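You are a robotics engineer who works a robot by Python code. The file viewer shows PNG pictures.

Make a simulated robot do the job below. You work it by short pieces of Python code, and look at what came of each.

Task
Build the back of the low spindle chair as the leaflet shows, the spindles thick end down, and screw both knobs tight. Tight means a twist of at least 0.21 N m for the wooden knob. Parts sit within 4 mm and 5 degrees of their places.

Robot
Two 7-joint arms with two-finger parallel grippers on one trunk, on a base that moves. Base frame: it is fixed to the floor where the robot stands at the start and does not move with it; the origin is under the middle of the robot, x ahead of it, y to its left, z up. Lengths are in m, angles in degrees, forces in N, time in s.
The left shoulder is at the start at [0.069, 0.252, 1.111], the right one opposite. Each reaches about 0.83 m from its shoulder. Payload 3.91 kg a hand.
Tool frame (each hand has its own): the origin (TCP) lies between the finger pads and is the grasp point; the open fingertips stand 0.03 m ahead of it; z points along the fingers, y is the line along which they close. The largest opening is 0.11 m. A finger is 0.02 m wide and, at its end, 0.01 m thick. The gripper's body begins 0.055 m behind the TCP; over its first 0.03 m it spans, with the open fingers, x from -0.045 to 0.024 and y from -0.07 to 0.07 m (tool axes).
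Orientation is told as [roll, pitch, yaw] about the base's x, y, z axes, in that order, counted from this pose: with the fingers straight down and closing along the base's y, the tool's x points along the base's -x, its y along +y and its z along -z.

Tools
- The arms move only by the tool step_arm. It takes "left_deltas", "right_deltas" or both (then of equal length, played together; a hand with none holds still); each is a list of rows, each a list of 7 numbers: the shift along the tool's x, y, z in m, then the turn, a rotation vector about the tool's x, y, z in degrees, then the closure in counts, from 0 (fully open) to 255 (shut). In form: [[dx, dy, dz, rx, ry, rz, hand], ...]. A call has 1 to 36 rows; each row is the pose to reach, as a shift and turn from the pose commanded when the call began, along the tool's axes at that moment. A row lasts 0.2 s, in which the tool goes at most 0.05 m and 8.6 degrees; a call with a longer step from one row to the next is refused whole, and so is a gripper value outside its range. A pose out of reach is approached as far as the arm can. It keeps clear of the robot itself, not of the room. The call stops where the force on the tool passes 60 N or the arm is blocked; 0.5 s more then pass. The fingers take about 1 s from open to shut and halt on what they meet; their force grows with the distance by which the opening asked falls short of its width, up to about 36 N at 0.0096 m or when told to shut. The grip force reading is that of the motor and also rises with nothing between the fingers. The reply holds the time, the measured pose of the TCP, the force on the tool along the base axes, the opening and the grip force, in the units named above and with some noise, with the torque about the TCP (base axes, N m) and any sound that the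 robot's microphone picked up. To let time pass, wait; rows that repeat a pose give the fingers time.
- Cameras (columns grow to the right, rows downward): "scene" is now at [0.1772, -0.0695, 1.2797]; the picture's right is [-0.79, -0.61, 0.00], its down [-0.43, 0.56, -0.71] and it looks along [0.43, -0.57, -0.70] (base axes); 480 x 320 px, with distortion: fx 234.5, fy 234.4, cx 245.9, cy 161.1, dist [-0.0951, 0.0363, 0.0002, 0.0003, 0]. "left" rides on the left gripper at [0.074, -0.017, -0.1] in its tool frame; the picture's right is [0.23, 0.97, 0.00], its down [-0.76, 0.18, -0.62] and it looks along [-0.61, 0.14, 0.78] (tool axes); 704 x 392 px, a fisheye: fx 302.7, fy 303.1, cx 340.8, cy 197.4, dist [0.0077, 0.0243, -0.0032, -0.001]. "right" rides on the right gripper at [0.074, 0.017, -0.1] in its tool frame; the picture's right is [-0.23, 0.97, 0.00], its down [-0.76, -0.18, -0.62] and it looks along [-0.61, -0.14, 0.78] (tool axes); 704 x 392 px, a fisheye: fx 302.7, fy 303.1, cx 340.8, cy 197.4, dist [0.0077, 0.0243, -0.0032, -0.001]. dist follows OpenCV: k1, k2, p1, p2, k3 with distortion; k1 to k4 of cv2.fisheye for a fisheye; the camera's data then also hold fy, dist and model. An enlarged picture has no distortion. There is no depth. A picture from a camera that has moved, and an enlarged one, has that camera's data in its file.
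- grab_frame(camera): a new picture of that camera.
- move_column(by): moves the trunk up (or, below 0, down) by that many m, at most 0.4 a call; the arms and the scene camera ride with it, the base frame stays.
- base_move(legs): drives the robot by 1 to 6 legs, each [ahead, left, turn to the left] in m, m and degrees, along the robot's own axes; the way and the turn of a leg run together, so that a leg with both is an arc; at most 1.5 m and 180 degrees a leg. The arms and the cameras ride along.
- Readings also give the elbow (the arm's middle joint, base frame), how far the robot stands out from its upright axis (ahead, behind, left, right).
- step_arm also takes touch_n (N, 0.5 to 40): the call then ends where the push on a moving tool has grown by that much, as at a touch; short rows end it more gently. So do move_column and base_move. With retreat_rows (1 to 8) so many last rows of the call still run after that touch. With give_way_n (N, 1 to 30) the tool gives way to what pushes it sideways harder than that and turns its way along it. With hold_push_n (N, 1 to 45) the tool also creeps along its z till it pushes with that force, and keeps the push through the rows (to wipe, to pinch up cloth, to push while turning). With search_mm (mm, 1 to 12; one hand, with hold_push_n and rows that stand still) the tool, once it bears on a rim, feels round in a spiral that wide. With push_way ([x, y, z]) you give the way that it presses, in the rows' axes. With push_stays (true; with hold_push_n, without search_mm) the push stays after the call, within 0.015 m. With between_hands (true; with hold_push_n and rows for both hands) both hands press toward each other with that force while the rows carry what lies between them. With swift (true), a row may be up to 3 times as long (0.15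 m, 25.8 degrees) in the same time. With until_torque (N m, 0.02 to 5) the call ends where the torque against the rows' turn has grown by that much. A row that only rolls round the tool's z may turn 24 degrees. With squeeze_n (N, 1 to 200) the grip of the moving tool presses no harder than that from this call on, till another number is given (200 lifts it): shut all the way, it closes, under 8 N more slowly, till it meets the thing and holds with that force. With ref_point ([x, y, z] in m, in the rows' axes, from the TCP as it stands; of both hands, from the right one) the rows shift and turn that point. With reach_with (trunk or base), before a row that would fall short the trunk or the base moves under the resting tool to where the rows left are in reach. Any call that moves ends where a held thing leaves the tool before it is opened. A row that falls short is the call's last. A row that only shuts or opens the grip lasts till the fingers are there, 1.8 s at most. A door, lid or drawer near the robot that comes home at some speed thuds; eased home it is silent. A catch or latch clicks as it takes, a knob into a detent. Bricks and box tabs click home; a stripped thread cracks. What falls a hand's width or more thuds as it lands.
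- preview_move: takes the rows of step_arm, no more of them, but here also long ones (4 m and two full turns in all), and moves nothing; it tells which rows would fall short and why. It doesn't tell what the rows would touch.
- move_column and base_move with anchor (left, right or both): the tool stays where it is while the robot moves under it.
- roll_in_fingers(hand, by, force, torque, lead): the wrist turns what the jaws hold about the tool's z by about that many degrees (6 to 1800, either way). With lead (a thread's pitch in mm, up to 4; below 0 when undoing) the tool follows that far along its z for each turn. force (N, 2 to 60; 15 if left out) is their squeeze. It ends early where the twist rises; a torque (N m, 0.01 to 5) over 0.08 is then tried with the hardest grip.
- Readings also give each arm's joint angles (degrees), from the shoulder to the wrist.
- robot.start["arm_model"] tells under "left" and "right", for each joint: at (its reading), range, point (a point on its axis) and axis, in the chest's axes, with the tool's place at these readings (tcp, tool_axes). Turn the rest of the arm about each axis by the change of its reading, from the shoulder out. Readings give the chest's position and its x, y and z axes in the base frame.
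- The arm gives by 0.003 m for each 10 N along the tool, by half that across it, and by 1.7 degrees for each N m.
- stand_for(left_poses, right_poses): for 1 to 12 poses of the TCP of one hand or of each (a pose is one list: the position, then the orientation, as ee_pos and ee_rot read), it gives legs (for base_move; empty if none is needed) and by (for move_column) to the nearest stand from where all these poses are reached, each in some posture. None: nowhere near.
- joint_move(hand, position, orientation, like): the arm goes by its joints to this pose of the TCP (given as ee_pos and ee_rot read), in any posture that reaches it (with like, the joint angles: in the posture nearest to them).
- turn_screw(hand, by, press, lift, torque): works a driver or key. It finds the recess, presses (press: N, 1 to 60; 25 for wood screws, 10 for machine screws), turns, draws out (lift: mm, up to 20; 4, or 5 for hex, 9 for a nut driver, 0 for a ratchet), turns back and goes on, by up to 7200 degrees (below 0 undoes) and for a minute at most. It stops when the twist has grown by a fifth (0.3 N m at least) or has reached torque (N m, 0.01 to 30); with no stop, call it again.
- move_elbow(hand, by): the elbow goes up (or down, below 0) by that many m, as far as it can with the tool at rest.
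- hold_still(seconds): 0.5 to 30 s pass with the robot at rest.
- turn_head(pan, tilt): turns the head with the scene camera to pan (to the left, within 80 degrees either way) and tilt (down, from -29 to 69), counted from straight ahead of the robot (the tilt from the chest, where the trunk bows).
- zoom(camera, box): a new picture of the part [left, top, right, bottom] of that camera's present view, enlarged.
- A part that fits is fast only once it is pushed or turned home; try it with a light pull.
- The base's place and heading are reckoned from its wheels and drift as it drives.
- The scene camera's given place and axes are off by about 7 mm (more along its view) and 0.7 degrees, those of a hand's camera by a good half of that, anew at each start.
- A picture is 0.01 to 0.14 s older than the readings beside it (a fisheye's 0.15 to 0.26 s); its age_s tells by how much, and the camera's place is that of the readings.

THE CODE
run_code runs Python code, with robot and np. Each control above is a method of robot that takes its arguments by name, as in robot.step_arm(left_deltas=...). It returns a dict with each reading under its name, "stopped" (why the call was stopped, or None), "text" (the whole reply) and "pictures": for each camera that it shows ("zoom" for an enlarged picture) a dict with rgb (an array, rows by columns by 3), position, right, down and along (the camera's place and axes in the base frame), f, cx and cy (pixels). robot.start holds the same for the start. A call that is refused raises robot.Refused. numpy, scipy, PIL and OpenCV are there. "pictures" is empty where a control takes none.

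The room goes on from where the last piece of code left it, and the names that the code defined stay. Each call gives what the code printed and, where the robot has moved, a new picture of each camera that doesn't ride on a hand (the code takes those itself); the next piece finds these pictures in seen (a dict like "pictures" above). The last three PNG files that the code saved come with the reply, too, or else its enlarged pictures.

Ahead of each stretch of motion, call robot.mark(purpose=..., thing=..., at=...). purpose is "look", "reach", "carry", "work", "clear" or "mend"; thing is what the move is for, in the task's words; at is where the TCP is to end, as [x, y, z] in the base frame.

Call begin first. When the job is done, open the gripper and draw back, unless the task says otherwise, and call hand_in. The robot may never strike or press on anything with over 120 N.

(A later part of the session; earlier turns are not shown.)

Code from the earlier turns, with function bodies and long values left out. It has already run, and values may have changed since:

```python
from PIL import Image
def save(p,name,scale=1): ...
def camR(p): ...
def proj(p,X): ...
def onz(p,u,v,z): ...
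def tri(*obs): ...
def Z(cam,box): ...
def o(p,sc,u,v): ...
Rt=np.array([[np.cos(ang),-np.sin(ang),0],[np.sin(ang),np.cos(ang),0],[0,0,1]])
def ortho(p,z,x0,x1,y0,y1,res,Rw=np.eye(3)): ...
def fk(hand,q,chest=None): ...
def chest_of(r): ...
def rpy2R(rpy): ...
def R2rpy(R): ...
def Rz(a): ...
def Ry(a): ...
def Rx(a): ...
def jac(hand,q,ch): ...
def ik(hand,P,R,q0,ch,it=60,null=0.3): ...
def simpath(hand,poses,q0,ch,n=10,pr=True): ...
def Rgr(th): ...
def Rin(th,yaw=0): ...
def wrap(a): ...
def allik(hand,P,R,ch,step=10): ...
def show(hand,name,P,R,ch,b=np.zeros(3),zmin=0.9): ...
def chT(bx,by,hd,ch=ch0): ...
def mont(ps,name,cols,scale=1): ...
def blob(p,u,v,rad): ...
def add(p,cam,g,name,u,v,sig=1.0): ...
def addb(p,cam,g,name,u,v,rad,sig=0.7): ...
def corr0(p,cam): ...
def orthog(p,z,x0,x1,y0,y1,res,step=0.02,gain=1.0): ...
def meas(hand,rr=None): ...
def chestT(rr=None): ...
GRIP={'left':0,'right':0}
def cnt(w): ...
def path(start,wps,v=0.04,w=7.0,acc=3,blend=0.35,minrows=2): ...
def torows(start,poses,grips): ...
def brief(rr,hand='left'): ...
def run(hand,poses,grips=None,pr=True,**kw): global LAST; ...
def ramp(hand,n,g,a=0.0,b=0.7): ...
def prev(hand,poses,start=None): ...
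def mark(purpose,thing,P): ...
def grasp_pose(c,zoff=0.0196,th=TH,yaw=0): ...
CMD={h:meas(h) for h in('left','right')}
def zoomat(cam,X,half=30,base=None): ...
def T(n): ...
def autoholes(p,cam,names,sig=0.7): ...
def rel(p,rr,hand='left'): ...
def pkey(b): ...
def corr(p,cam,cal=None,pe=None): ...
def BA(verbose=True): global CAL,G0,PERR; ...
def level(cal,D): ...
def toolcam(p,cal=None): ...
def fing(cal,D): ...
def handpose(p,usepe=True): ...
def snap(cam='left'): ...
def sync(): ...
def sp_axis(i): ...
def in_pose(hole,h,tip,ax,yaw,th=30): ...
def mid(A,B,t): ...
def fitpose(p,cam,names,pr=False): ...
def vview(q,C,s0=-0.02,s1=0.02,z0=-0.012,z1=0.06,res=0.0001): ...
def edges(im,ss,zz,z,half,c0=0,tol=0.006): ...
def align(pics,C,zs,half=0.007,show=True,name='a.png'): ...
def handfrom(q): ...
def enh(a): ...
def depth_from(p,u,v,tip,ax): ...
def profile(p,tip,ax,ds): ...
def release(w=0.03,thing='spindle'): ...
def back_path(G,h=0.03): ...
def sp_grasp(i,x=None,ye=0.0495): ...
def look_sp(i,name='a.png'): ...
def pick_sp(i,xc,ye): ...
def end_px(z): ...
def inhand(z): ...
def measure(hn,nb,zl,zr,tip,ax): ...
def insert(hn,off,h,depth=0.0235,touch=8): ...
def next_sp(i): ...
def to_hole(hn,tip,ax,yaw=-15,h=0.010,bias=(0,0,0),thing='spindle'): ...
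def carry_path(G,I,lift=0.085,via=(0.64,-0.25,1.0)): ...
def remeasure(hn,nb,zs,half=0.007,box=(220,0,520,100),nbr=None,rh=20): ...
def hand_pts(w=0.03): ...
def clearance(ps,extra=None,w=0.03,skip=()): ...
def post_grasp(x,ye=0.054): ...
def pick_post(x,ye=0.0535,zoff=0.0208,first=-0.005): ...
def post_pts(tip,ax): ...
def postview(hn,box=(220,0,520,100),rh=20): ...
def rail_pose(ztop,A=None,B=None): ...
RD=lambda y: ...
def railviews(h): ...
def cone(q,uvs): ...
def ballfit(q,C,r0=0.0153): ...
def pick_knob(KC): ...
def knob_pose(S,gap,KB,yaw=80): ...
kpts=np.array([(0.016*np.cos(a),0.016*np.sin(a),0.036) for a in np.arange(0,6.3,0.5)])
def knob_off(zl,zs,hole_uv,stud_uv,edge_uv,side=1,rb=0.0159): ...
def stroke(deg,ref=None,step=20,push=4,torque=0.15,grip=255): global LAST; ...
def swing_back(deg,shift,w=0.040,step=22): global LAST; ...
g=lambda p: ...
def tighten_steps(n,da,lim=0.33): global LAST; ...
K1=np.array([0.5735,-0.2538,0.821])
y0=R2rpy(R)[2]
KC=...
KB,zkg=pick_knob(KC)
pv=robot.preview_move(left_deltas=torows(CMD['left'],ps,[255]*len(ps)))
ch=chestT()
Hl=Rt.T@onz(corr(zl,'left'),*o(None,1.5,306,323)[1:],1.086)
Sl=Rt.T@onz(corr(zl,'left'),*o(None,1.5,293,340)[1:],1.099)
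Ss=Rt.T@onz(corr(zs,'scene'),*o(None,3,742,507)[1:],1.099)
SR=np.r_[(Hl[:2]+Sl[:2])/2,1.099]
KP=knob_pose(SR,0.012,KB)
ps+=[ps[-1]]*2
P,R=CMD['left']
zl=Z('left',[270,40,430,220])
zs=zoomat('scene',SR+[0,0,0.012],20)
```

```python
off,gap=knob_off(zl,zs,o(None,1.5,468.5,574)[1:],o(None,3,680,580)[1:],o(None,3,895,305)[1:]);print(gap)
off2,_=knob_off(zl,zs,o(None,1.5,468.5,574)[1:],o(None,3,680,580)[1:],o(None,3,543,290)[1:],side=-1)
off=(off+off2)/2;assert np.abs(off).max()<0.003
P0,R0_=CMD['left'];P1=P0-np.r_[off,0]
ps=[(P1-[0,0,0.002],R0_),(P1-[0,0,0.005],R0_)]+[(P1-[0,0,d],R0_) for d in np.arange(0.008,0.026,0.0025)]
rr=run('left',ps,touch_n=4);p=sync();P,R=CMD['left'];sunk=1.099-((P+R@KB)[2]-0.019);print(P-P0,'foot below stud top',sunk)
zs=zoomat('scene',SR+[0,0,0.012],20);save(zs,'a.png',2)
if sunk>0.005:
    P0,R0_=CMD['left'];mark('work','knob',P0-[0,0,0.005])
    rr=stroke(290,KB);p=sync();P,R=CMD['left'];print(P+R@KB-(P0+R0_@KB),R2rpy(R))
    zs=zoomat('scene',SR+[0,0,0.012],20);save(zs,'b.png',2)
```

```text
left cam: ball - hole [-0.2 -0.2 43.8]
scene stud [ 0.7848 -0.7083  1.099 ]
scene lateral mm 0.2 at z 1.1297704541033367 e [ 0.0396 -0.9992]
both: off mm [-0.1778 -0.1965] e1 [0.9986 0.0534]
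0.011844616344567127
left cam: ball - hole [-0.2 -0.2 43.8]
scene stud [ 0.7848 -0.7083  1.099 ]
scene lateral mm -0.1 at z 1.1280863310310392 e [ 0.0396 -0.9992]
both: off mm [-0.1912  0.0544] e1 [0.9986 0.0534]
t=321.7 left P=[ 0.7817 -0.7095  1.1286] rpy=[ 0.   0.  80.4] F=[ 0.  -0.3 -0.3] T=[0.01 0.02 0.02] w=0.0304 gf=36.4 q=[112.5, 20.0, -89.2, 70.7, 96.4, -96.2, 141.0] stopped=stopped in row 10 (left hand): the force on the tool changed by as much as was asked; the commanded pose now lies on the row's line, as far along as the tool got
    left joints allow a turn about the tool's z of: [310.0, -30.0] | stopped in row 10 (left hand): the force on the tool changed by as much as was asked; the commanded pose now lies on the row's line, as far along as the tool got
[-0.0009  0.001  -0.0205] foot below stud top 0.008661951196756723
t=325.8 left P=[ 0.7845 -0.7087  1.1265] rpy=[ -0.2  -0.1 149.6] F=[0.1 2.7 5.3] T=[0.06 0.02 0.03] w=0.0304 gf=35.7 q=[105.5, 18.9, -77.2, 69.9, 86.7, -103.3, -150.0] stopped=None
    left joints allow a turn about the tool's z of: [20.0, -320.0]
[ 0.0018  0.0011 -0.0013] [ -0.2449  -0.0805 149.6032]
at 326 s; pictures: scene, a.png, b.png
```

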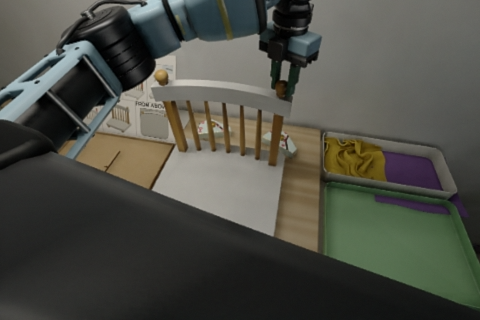

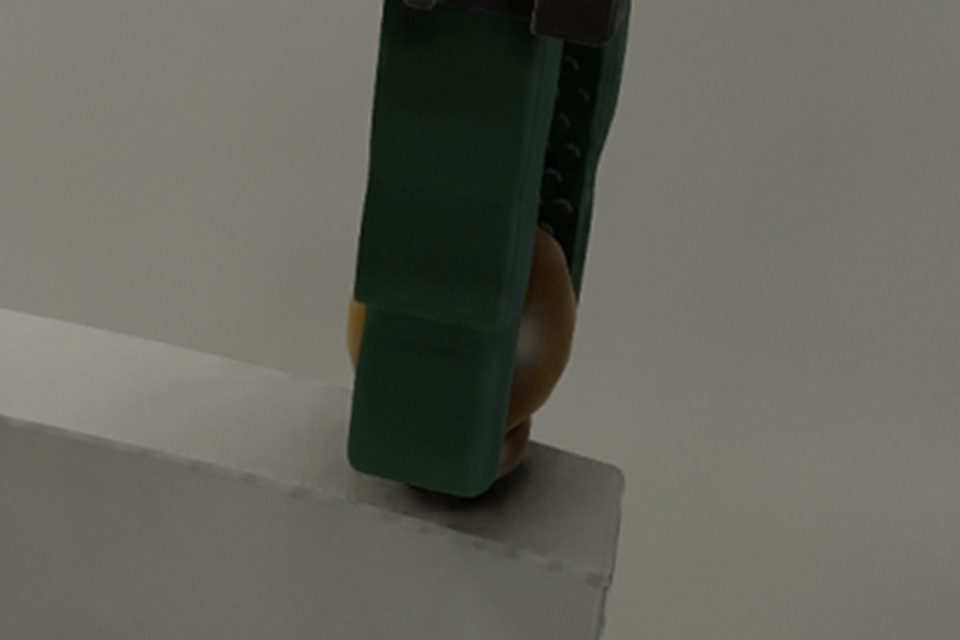

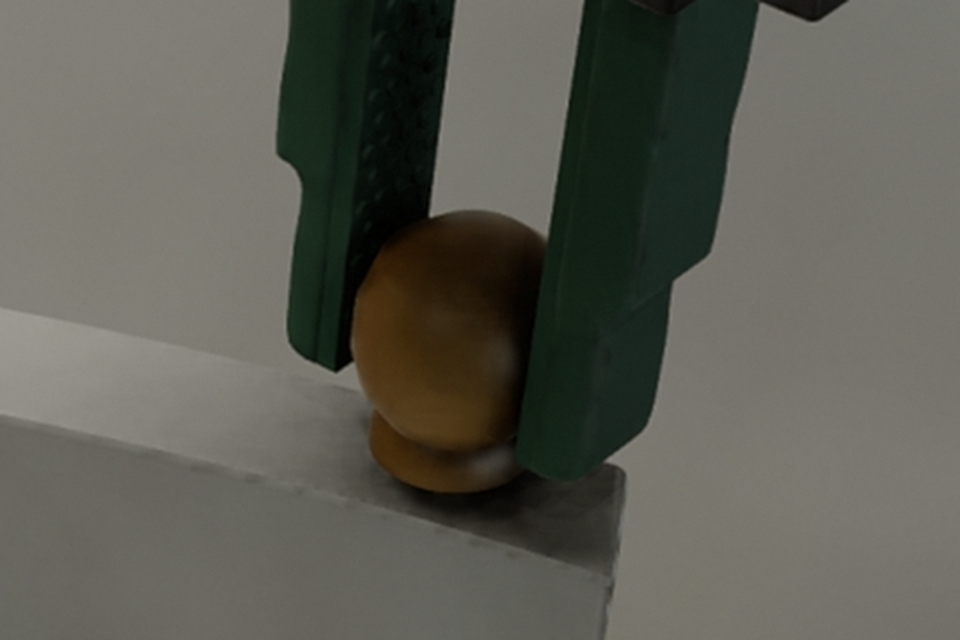

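```python
mark('work','knob',[0.784,-0.709,1.124])
swing_back(-290,[KB[0],KB[1]*0.5,-0.001])
sync();P,R=CMD['left'];print(P,np.round(R2rpy(R),2))
z=Z('left',[270,70,430,240])
q=corr(z,'left')
Cg=P+R@np.array([0,0,0.019])
o,d,s,n=ballfit(q,Cg,0.0159)
C=o+d*0.0159/s
print(C,n,R.T@(C-P))
z2=zoomat('scene',[0.784,-0.710,1.10],16)
Image.fromarray(z['rgb']).save('a.png');Image.fromarray(z2['rgb']).save('b.png')
```

```text
t=330.1 left P=[ 0.784  -0.7086  1.1264] rpy=[ 0.2  0.  80.4] F=[-0.2 -1.1  0.3] T=[0. 0. 0.] w=0.0408 gf=0.1 q=[104.6, 18.9, -75.2, 70.3, 85.5, -104.4, 141.0] stopped=None
    left joints allow a turn about the tool's z of: [310.0, -30.0]
[ 0.7844 -0.7101  1.1263] [ 0.1  -0.11 80.44]
[ 0.7848 -0.7106  1.1097] 39 [ 0.0004 -0.0004  0.0165]
at 330 s; pictures: scene, a.png, b.png
```

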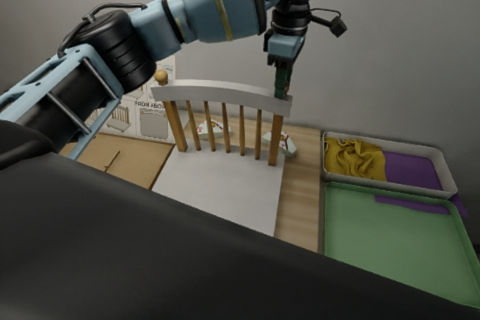

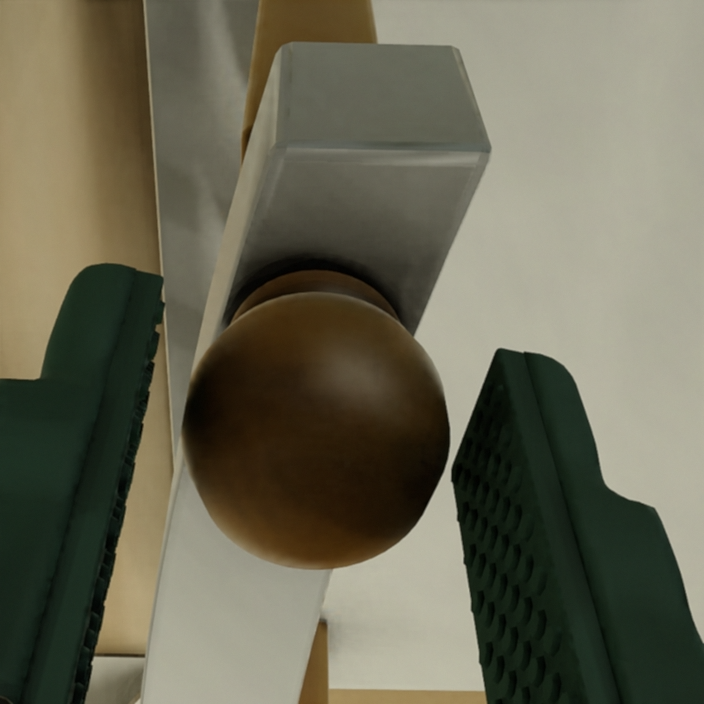

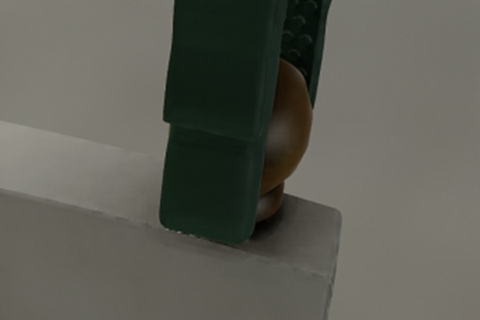

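```python
LAST=robot.step_arm(left_deltas=[[0,0,0,0,0,0,255]]);GRIP['left']=255;brief(LAST)
stroke(295,ref=None,step=22,push=4,torque=0.15)
```

```text
t=330.6 left P=[ 0.784  -0.7086  1.1264] rpy=[ 0.2  0.  80. ] F=[-0.4  0.6 -0.3] T=[0.03 0.04 0.02] w=0.0304 gf=36.0 q=[104.6, 18.9, -75.2, 70.3, 85.5, -104.4, 140.6] stopped=None
    left joints allow a turn about the tool's z of: [310.0, -30.0]
t=334.8 left P=[ 0.7836 -0.7089  1.1273] rpy=[ -0.1  -0.2 145.3] F=[1.2 1.7 3.8] T=[ 0.1  -0.16  0.04] w=0.0304 gf=36.1 q=[103.5, 18.6, -73.5, 70.3, 83.9, -105.4, -154.3] stopped=None
    left joints allow a turn about the tool's z of: [10.0, -330.0]
at 335 s; pictures: scene
```

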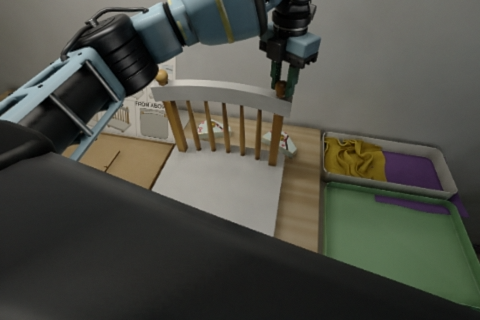

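```python
sync();P,R=CMD['left'];print(P,np.round(R2rpy(R),2))
z=Z('left',[270,70,430,240])
q=corr(z,'left')
Cg=P+R@np.array([0,0,0.018])
o,d,s,n=ballfit(q,Cg,0.0159)
C=o+d*0.0159/s
print(C,n,R.T@(C-P))
z2=zoomat('scene',[0.784,-0.710,1.10],16)
Image.fromarray(z['rgb']).save('a.png');Image.fromarray(z2['rgb']).save('b.png')
```

```text
[ 0.7853 -0.7094  1.1249] [ -0.14  -0.21 145.2 ]
[ 0.7861 -0.7092  1.1083] 33 [ 0.0006 -0.0006  0.0166]
at 335 s; pictures: a.png, b.png
```

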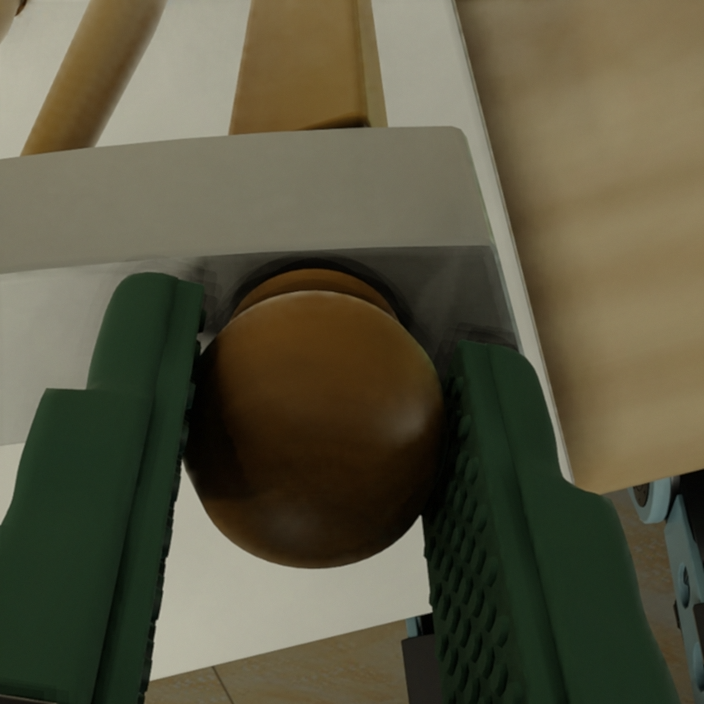

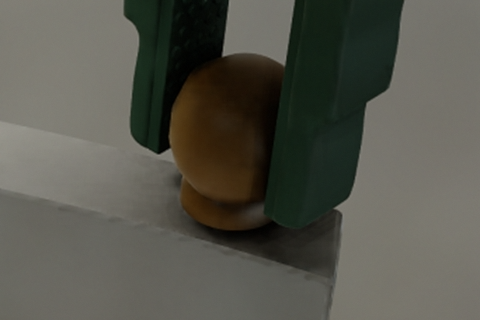

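```python
def knobpos():
    sync();P,R=CMD['left'];z=Z('left',[270,70,430,240])
    o,d,s,n=ballfit(corr(z,'left'),P+R@np.array([0,0,0.017]),0.0159);C=o+d*0.0159/s
    print('TCP',P,'ball',C,n,'in tool',R.T@(C-P));return z,R.T@(C-P)
for i in range(2):
    swing_back(-295,[0,0,-0.0003])
    LAST=robot.step_arm(left_deltas=[[0,0,0,0,0,0,255]]);GRIP['left']=255
    r=stroke(295,ref=None,step=22,push=4,torque=0.15)
    z,kb=knobpos()
    if r['stopped']: break
z2=zoomat('scene',[0.784,-0.710,1.10],16)
Image.fromarray(z['rgb']).save('a.png');Image.fromarray(z2['rgb']).save('b.png')
```

```text
t=339.5 left P=[ 0.7826 -0.7086  1.1247] rpy=[ 0.   0.1 80.5] F=[-0.4 -0.2 -0.1] T=[-0.03  0.01  0.  ] w=0.0401 gf=0.1 q=[104.1, 19.2, -75.2, 70.8, 85.3, -104.0, 141.2] stopped=None
    left joints allow a turn about the tool's z of: [310.0, -30.0]
t=344.1 left P=[ 0.7846 -0.7086  1.1237] rpy=[ -0.1  -0.2 145.1] F=[0.6 0.6 3.4] T=[0.08 0.07 0.02] w=0.0307 gf=35.9 q=[103.2, 18.7, -73.7, 70.4, 83.8, -105.1, -154.5] stopped=None
    left joints allow a turn about the tool's z of: [10.0, -330.0]
TCP [ 0.7848 -0.7103  1.1231] ball [ 0.7857 -0.7102  1.1082] 36 in tool [ 0.0007 -0.0006  0.0149]
t=348.1 left P=[ 0.7841 -0.708   1.1213] rpy=[ 0.1  0.  80.3] F=[ 0.5 -0.4 -0.2] T=[-0.04  0.01  0.01] w=0.0394 gf=0.1 q=[104.0, 19.1, -75.3, 70.9, 85.1, -104.0, 141.0] stopped=None
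    left joints allow a turn about the tool's z of: [310.0, -30.0]
t=352.8 left P=[ 0.784  -0.708   1.1204] rpy=[  0.    0.  145.1] F=[0.4 1.  3.9] T=[ 0.09 -0.13  0.03] w=0.0306 gf=36.0 q=[103.1, 19.0, -73.8, 70.8, 83.8, -104.8, -154.3] stopped=None
    left joints allow a turn about the tool's z of: [10.0, -330.0]
TCP [ 0.7854 -0.709   1.1195] ball [ 0.7866 -0.709   1.1068] 32 in tool [ 0.001  -0.0006  0.0127]
at 353 s; pictures: scene, a.png, b.png
```

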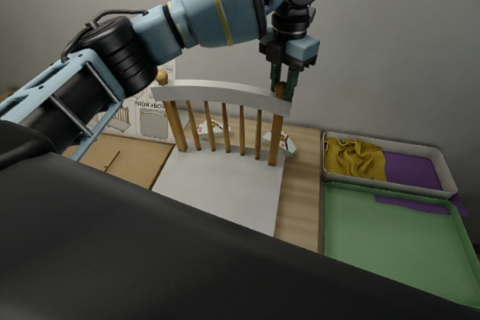

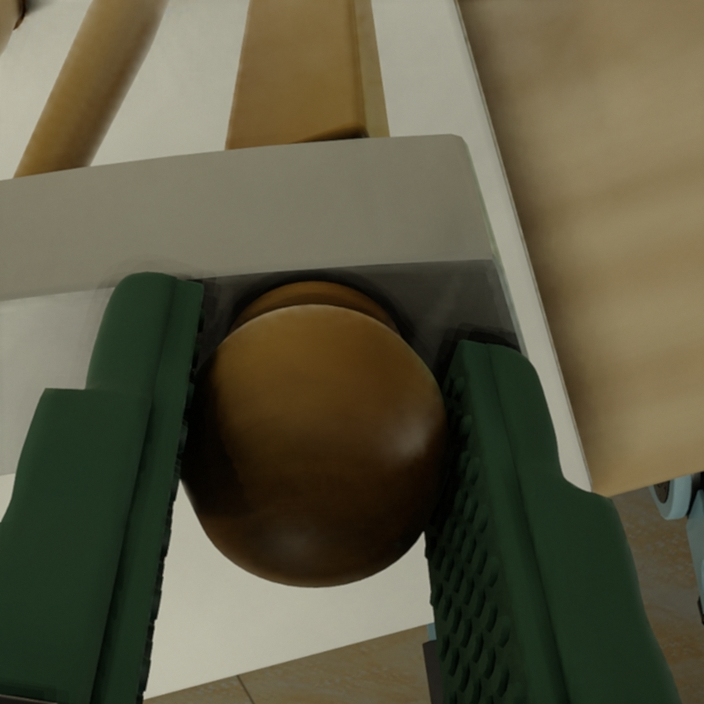

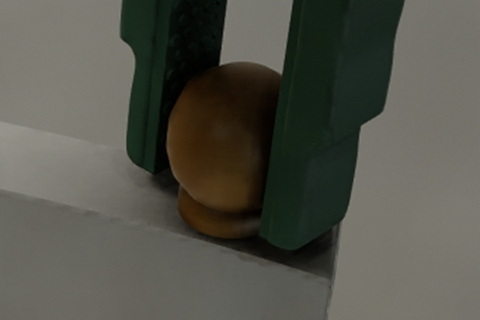

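```python
swing_back(-295,[0.0005,-0.0003,-0.0055])
LAST=robot.step_arm(left_deltas=[[0,0,0,0,0,0,255]]);GRIP['left']=255
r=stroke(295,ref=None,step=20,push=3,torque=0.15)
z,kb=knobpos()
z2=zoomat('scene',[0.784,-0.710,1.10],16)
Image.fromarray(z['rgb']).save('a.png');Image.fromarray(z2['rgb']).save('b.png')
```

```text
t=356.6 left P=[ 0.7844 -0.7082  1.1235] rpy=[ 0.1  0.2 80.2] F=[-1.  -0.2 -0.4] T=[ 0.02 -0.02 -0.01] w=0.0401 gf=0.1 q=[105.1, 19.3, -76.5, 70.6, 86.5, -103.4, 140.7] stopped=None
    left joints allow a turn about the tool's z of: [310.0, -30.0]
t=361.2 left P=[ 0.784  -0.7076  1.1227] rpy=[  0.1  -0.1 165.1] F=[1.2 1.  0. ] T=[ 0.02 -0.   -0.11] w=0.0303 gf=35.8 q=[103.1, 19.0, -73.3, 70.8, 83.7, -105.2, -134.3] stopped=stopped in row 16 (left hand): the torque grew by the amount asked; the commanded pose is now the measured one
    left joints allow a turn about the tool's z of: [30.0, -300.0] | stopped in row 16 (left hand): the torque grew by the amount asked; the commanded pose is now the measured one
TCP [ 0.7861 -0.7081  1.1231] ball [ 0.7832 -0.7077  1.1027] 34 in tool [-0.0029  0.0004  0.0204]
at 361 s; pictures: scene, a.png, b.png
```

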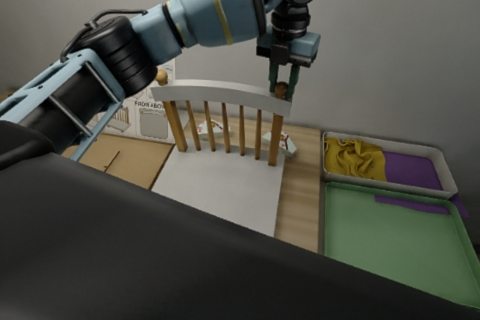

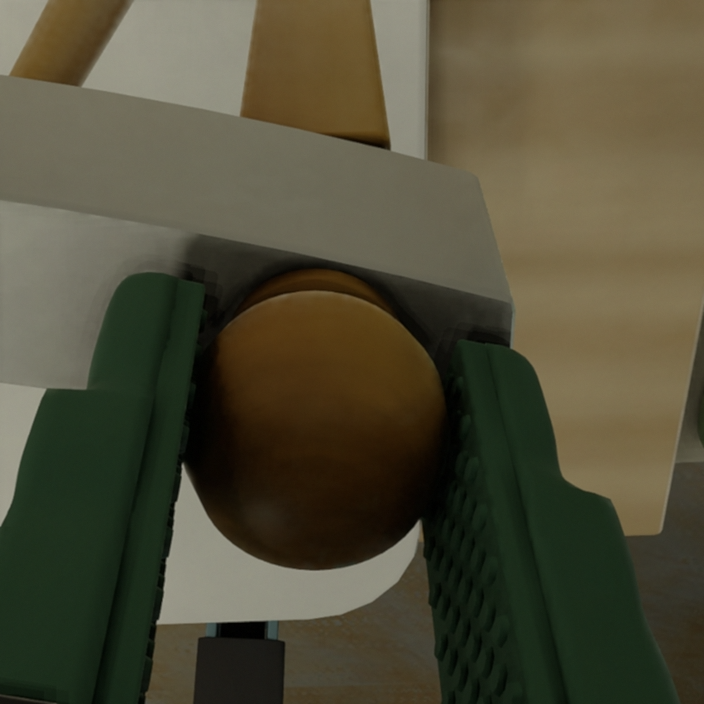

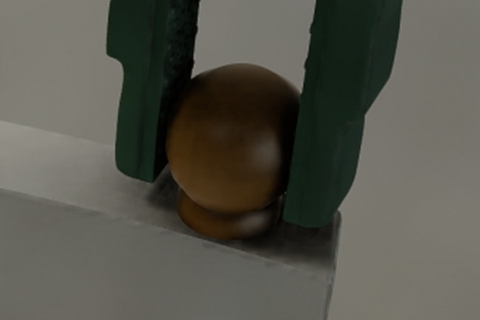

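```python
tighten_steps(7,4,lim=0.31)
brief(LAST)
```

```text
361.6 136.9 [0.03, -0.04, 0.18] [-0.4, 0.4, -0.4] 0.0303 35.8 []
362.2 132.9 [-0.02, 0.05, 0.26] [1.1, 2.3, -0.5] 0.0303 36.3 []
362.7 128.7 [0.04, -0.03, 0.31] [-0.1, -0.2, -0.2] 0.0303 36.3 []
363.1 125.0 [-0.02, 0.0, 0.26] [0.7, 0.0, -0.1] 0.0303 35.4 []
363.6 121.1 [0.0, -0.02, 0.32] [-0.6, -0.3, 0.2] 0.0303 35.7 []
t=363.6 left P=[ 0.7843 -0.7076  1.1227] rpy=[ -0.1  -0.1 146.1] F=[-0.4 -0.5  0.2] T=[ 0.01 -0.02  0.32] w=0.0303 gf=35.7 q=[104.2, 19.2, -75.2, 70.6, 85.2, -104.1, -153.4] stopped=None
    left joints allow a turn about the tool's z of: [10.0, -320.0]
at 364 s; pictures: scene
```

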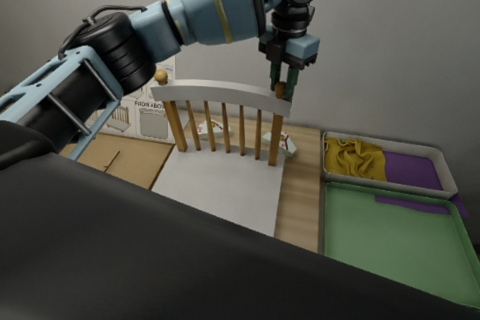

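```python
LAST=robot.hold_still(seconds=0.5);brief(LAST);print(LAST['text'])
z2=zoomat('scene',[0.784,-0.710,1.10],16)
z3=zoomat('scene',[T('pL')[0],T('pL')[1],1.10],16)
Image.fromarray(z2['rgb']).save('a.png');Image.fromarray(z3['rgb']).save('b.png')
print(T('pL'),T('pR'))
```

```text
t=364.1 left P=[ 0.7843 -0.7076  1.1227] rpy=[ -0.1  -0.1 146. ] F=[-0.3  0.1 -0.6] T=[-0.01 -0.06  0.24] w=0.0302 gf=35.5 q=[104.2, 19.1, -75.2, 70.6, 85.2, -104.1, -153.6] stopped=None
t: 364.1
left_ee_pos: [0.4118, -0.9728, 1.1227]
left_ee_rot: [-0.1, -0.1, 121.0]
left_wrist_force: [-0.2, 0.2, -0.6]
left_mean force: [-0.26, -0.18, -0.01]
left_ft_torque: [-0.03, -0.05, 0.24]
left_gripper_width: 0.0302
left_gripper_force: 35.5
left_joint angles: [104.2, 19.1, -75.2, 70.6, 85.2, -104.1, -153.6]
left_elbow: [0.359, -0.6792, 1.2405]
right_ee_pos: [-0.1302, -1.2784, 1.1966]
right_ee_rot: [0.0, -0.2, -34.6]
right_wrist_force: [-1.0, 1.4, 0.1]
right_mean force: [-0.17, -0.03, 0.12]
right_ft_torque: [0.05, 0.0, 0.0]
right_gripper_width: 0.11
right_gripper_force: 0.1
right_joint angles: [37.1, 111.6, -6.1, 123.6, 116.5, -93.2, 28.8]
right_elbow: [-0.4327, -1.2222, 1.3563]
trunk travel left (down, up): [-0.485, 0.029]
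robot x, y, heading: [-0.1164, -0.7566, -34.4]
stands out: [0.66, 0.28, 0.41, 0.64]
chest position: [-0.1124, -0.7574, 1.2367]
chest axes: [[0.7981, -0.5511, -0.2434], [0.5682, 0.8229, 0.0], [0.2002, -0.1383, 0.9699]]
head pan, tilt: [22.0, 50.0]
[ 0.781  -0.4153  0.8404] [ 0.784  -0.7052  0.8405]
at 364 s; pictures: scene, a.png, b.png
```

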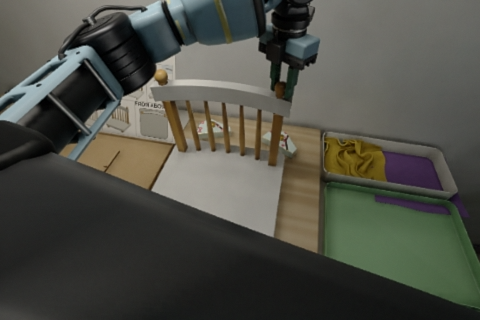

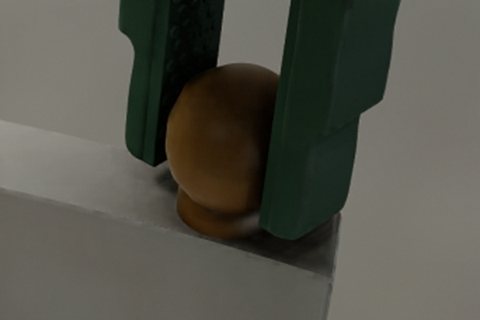

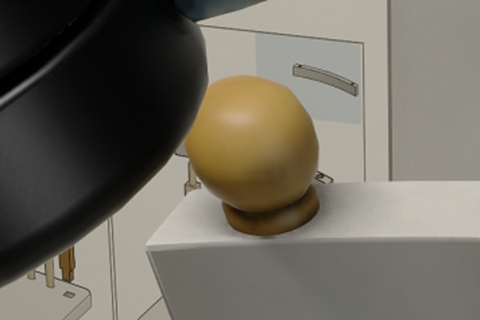

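```python
r=robot.grab_frame(camera='left');print([k for k in r.keys()]);print(r['text'])
try:
    r=robot.preview_move(left_deltas=[[0,0,0,0,0,4,255],[0,0,0,0,0,8,255],[0,0,0,0,0,12,255]]);print(r['text'])
except Exception as e: print(e)
```

```text
['stopped', 'text', 'taken', 'pictures']
taken
every row is in reach
at 364 s; pictures: scene
```

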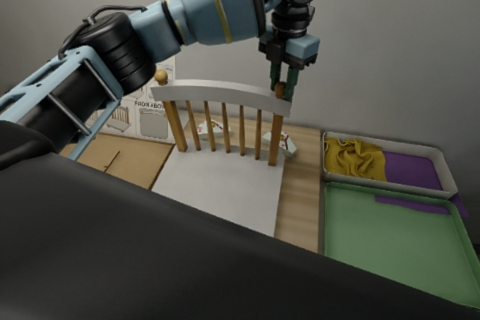

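```python
tighten_steps(2,4,lim=0.33)
brief(LAST)
```

```text
364.7 116.7 [0.01, -0.01, 0.38] [0.1, 0.4, 0.1] 0.0302 36.2 []
t=364.7 left P=[ 0.7844 -0.7077  1.1227] rpy=[  0.   -0.2 141.7] F=[-0.1  0.4  0.1] T=[ 0.01 -0.    0.38] w=0.0302 gf=36.2 q=[104.2, 19.1, -75.2, 70.6, 85.1, -104.1, -157.7] stopped=None
    left joints allow a turn about the tool's z of: [10.0, -330.0]
at 365 s; pictures: scene
```

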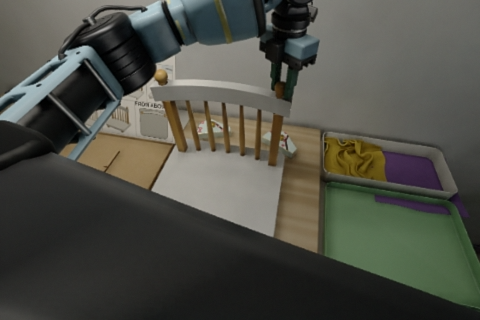

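```python
sync();P,R=CMD['left'];print(P,R2rpy(R))
for tgt in ([0.66,-0.70,1.21],[0.64,-0.72,1.19],[0.68,-0.72,1.20]):
    poses=path((P,R),[(P+[0,0,0.065],R),(np.array(tgt),RD(165))],v=0.03)
    print(tgt,len(poses));print(prev('left',poses))
```

```text
[ 0.7855 -0.7093  1.122 ] [  0.0368  -0.1574 141.8289]
[0.66, -0.7, 1.21] 9
every row is in reach
None
[0.64, -0.72, 1.19] 10
every row is in reach
None
[0.68, -0.72, 1.2] 8
every row is in reach
None
at 365 s; pictures: scene
```

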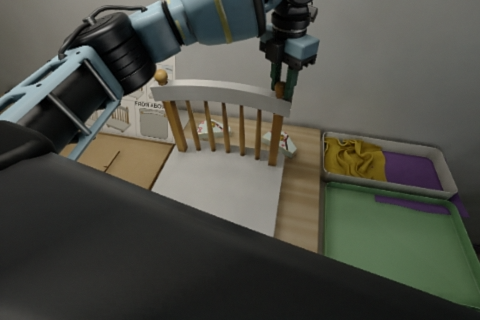

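```python
tgt=np.array([0.65,-0.68,1.21])
mark('clear','knob',tgt)
g=cnt(0.048)
poses=[(P,R)]+path((P,R),[(P+[0,0,0.07],R),(tgt,RD(160))],v=0.03)
n=len(poses)-1
grips=[g]+list(g*(1-np.clip((np.arange(n)-1)/(0.6*n),0,1)))
run('left',poses,grips)
```

```text
t=367.4 left P=[ 0.6479 -0.6761  1.2101] rpy=[  0.2   0.4 159.4] F=[-0.   0.8 -0.3] T=[0.02 0.01 0.01] w=0.1098 gf=0.0 q=[122.7, 32.8, -83.9, 102.9, 108.8, -101.5, -118.1] stopped=None
    left joints allow a turn about the tool's z of: [50.0, -320.0]
at 367 s; pictures: scene
```

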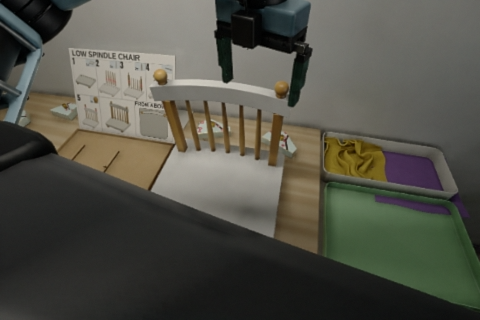

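```python
za=Z('scene',[130,60,320,187])
zb=Z('scene',[62,40,197,145])
k1=zoomat('scene',[0.785,-0.709,1.09],18);k2=zoomat('scene',[0.781,-0.416,1.09],18)
k3=zoomat('scene',[0.784,-0.66,0.85],22);k4=zoomat('scene',[0.781,-0.46,0.85],22)
Image.fromarray(za['rgb']).resize((960,640),Image.LANCZOS).save('a.png')
Image.fromarray(zb['rgb']).resize((zb['rgb'].shape[1]*2,zb['rgb'].shape[0]*2),Image.LANCZOS).save('b.png')
def f(k): return np.array(Image.fromarray(k['rgb']).resize((480,320)))
Image.fromarray(np.vstack([np.hstack([f(k2),f(k1)]),np.hstack([f(k4),f(k3)])])).save('c.png')
```

```text
at 367 s; pictures: a.png, b.png, c.png
```

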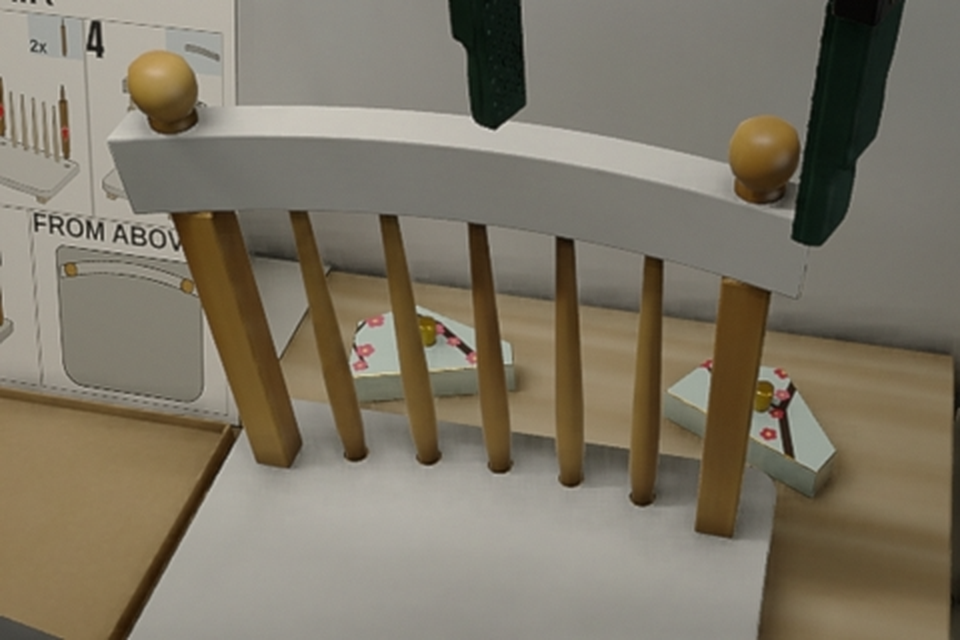

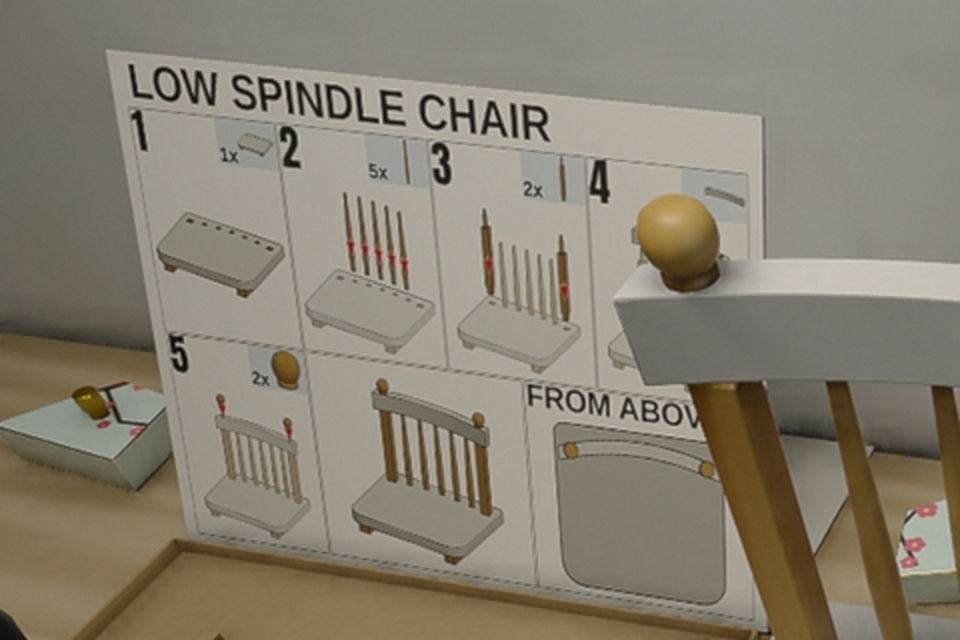

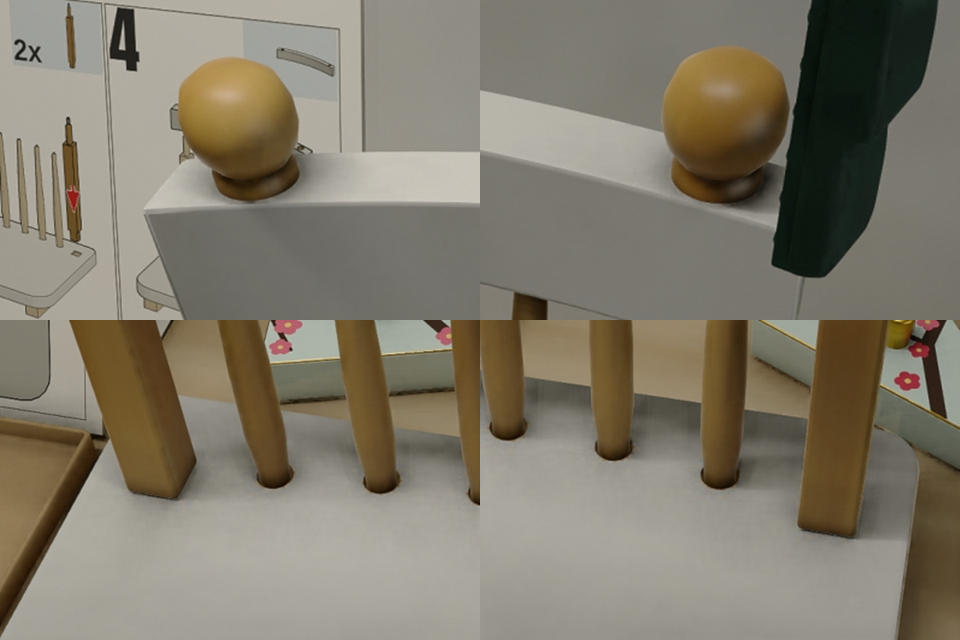

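Request:
hand_in()

```text
Handed in.
```

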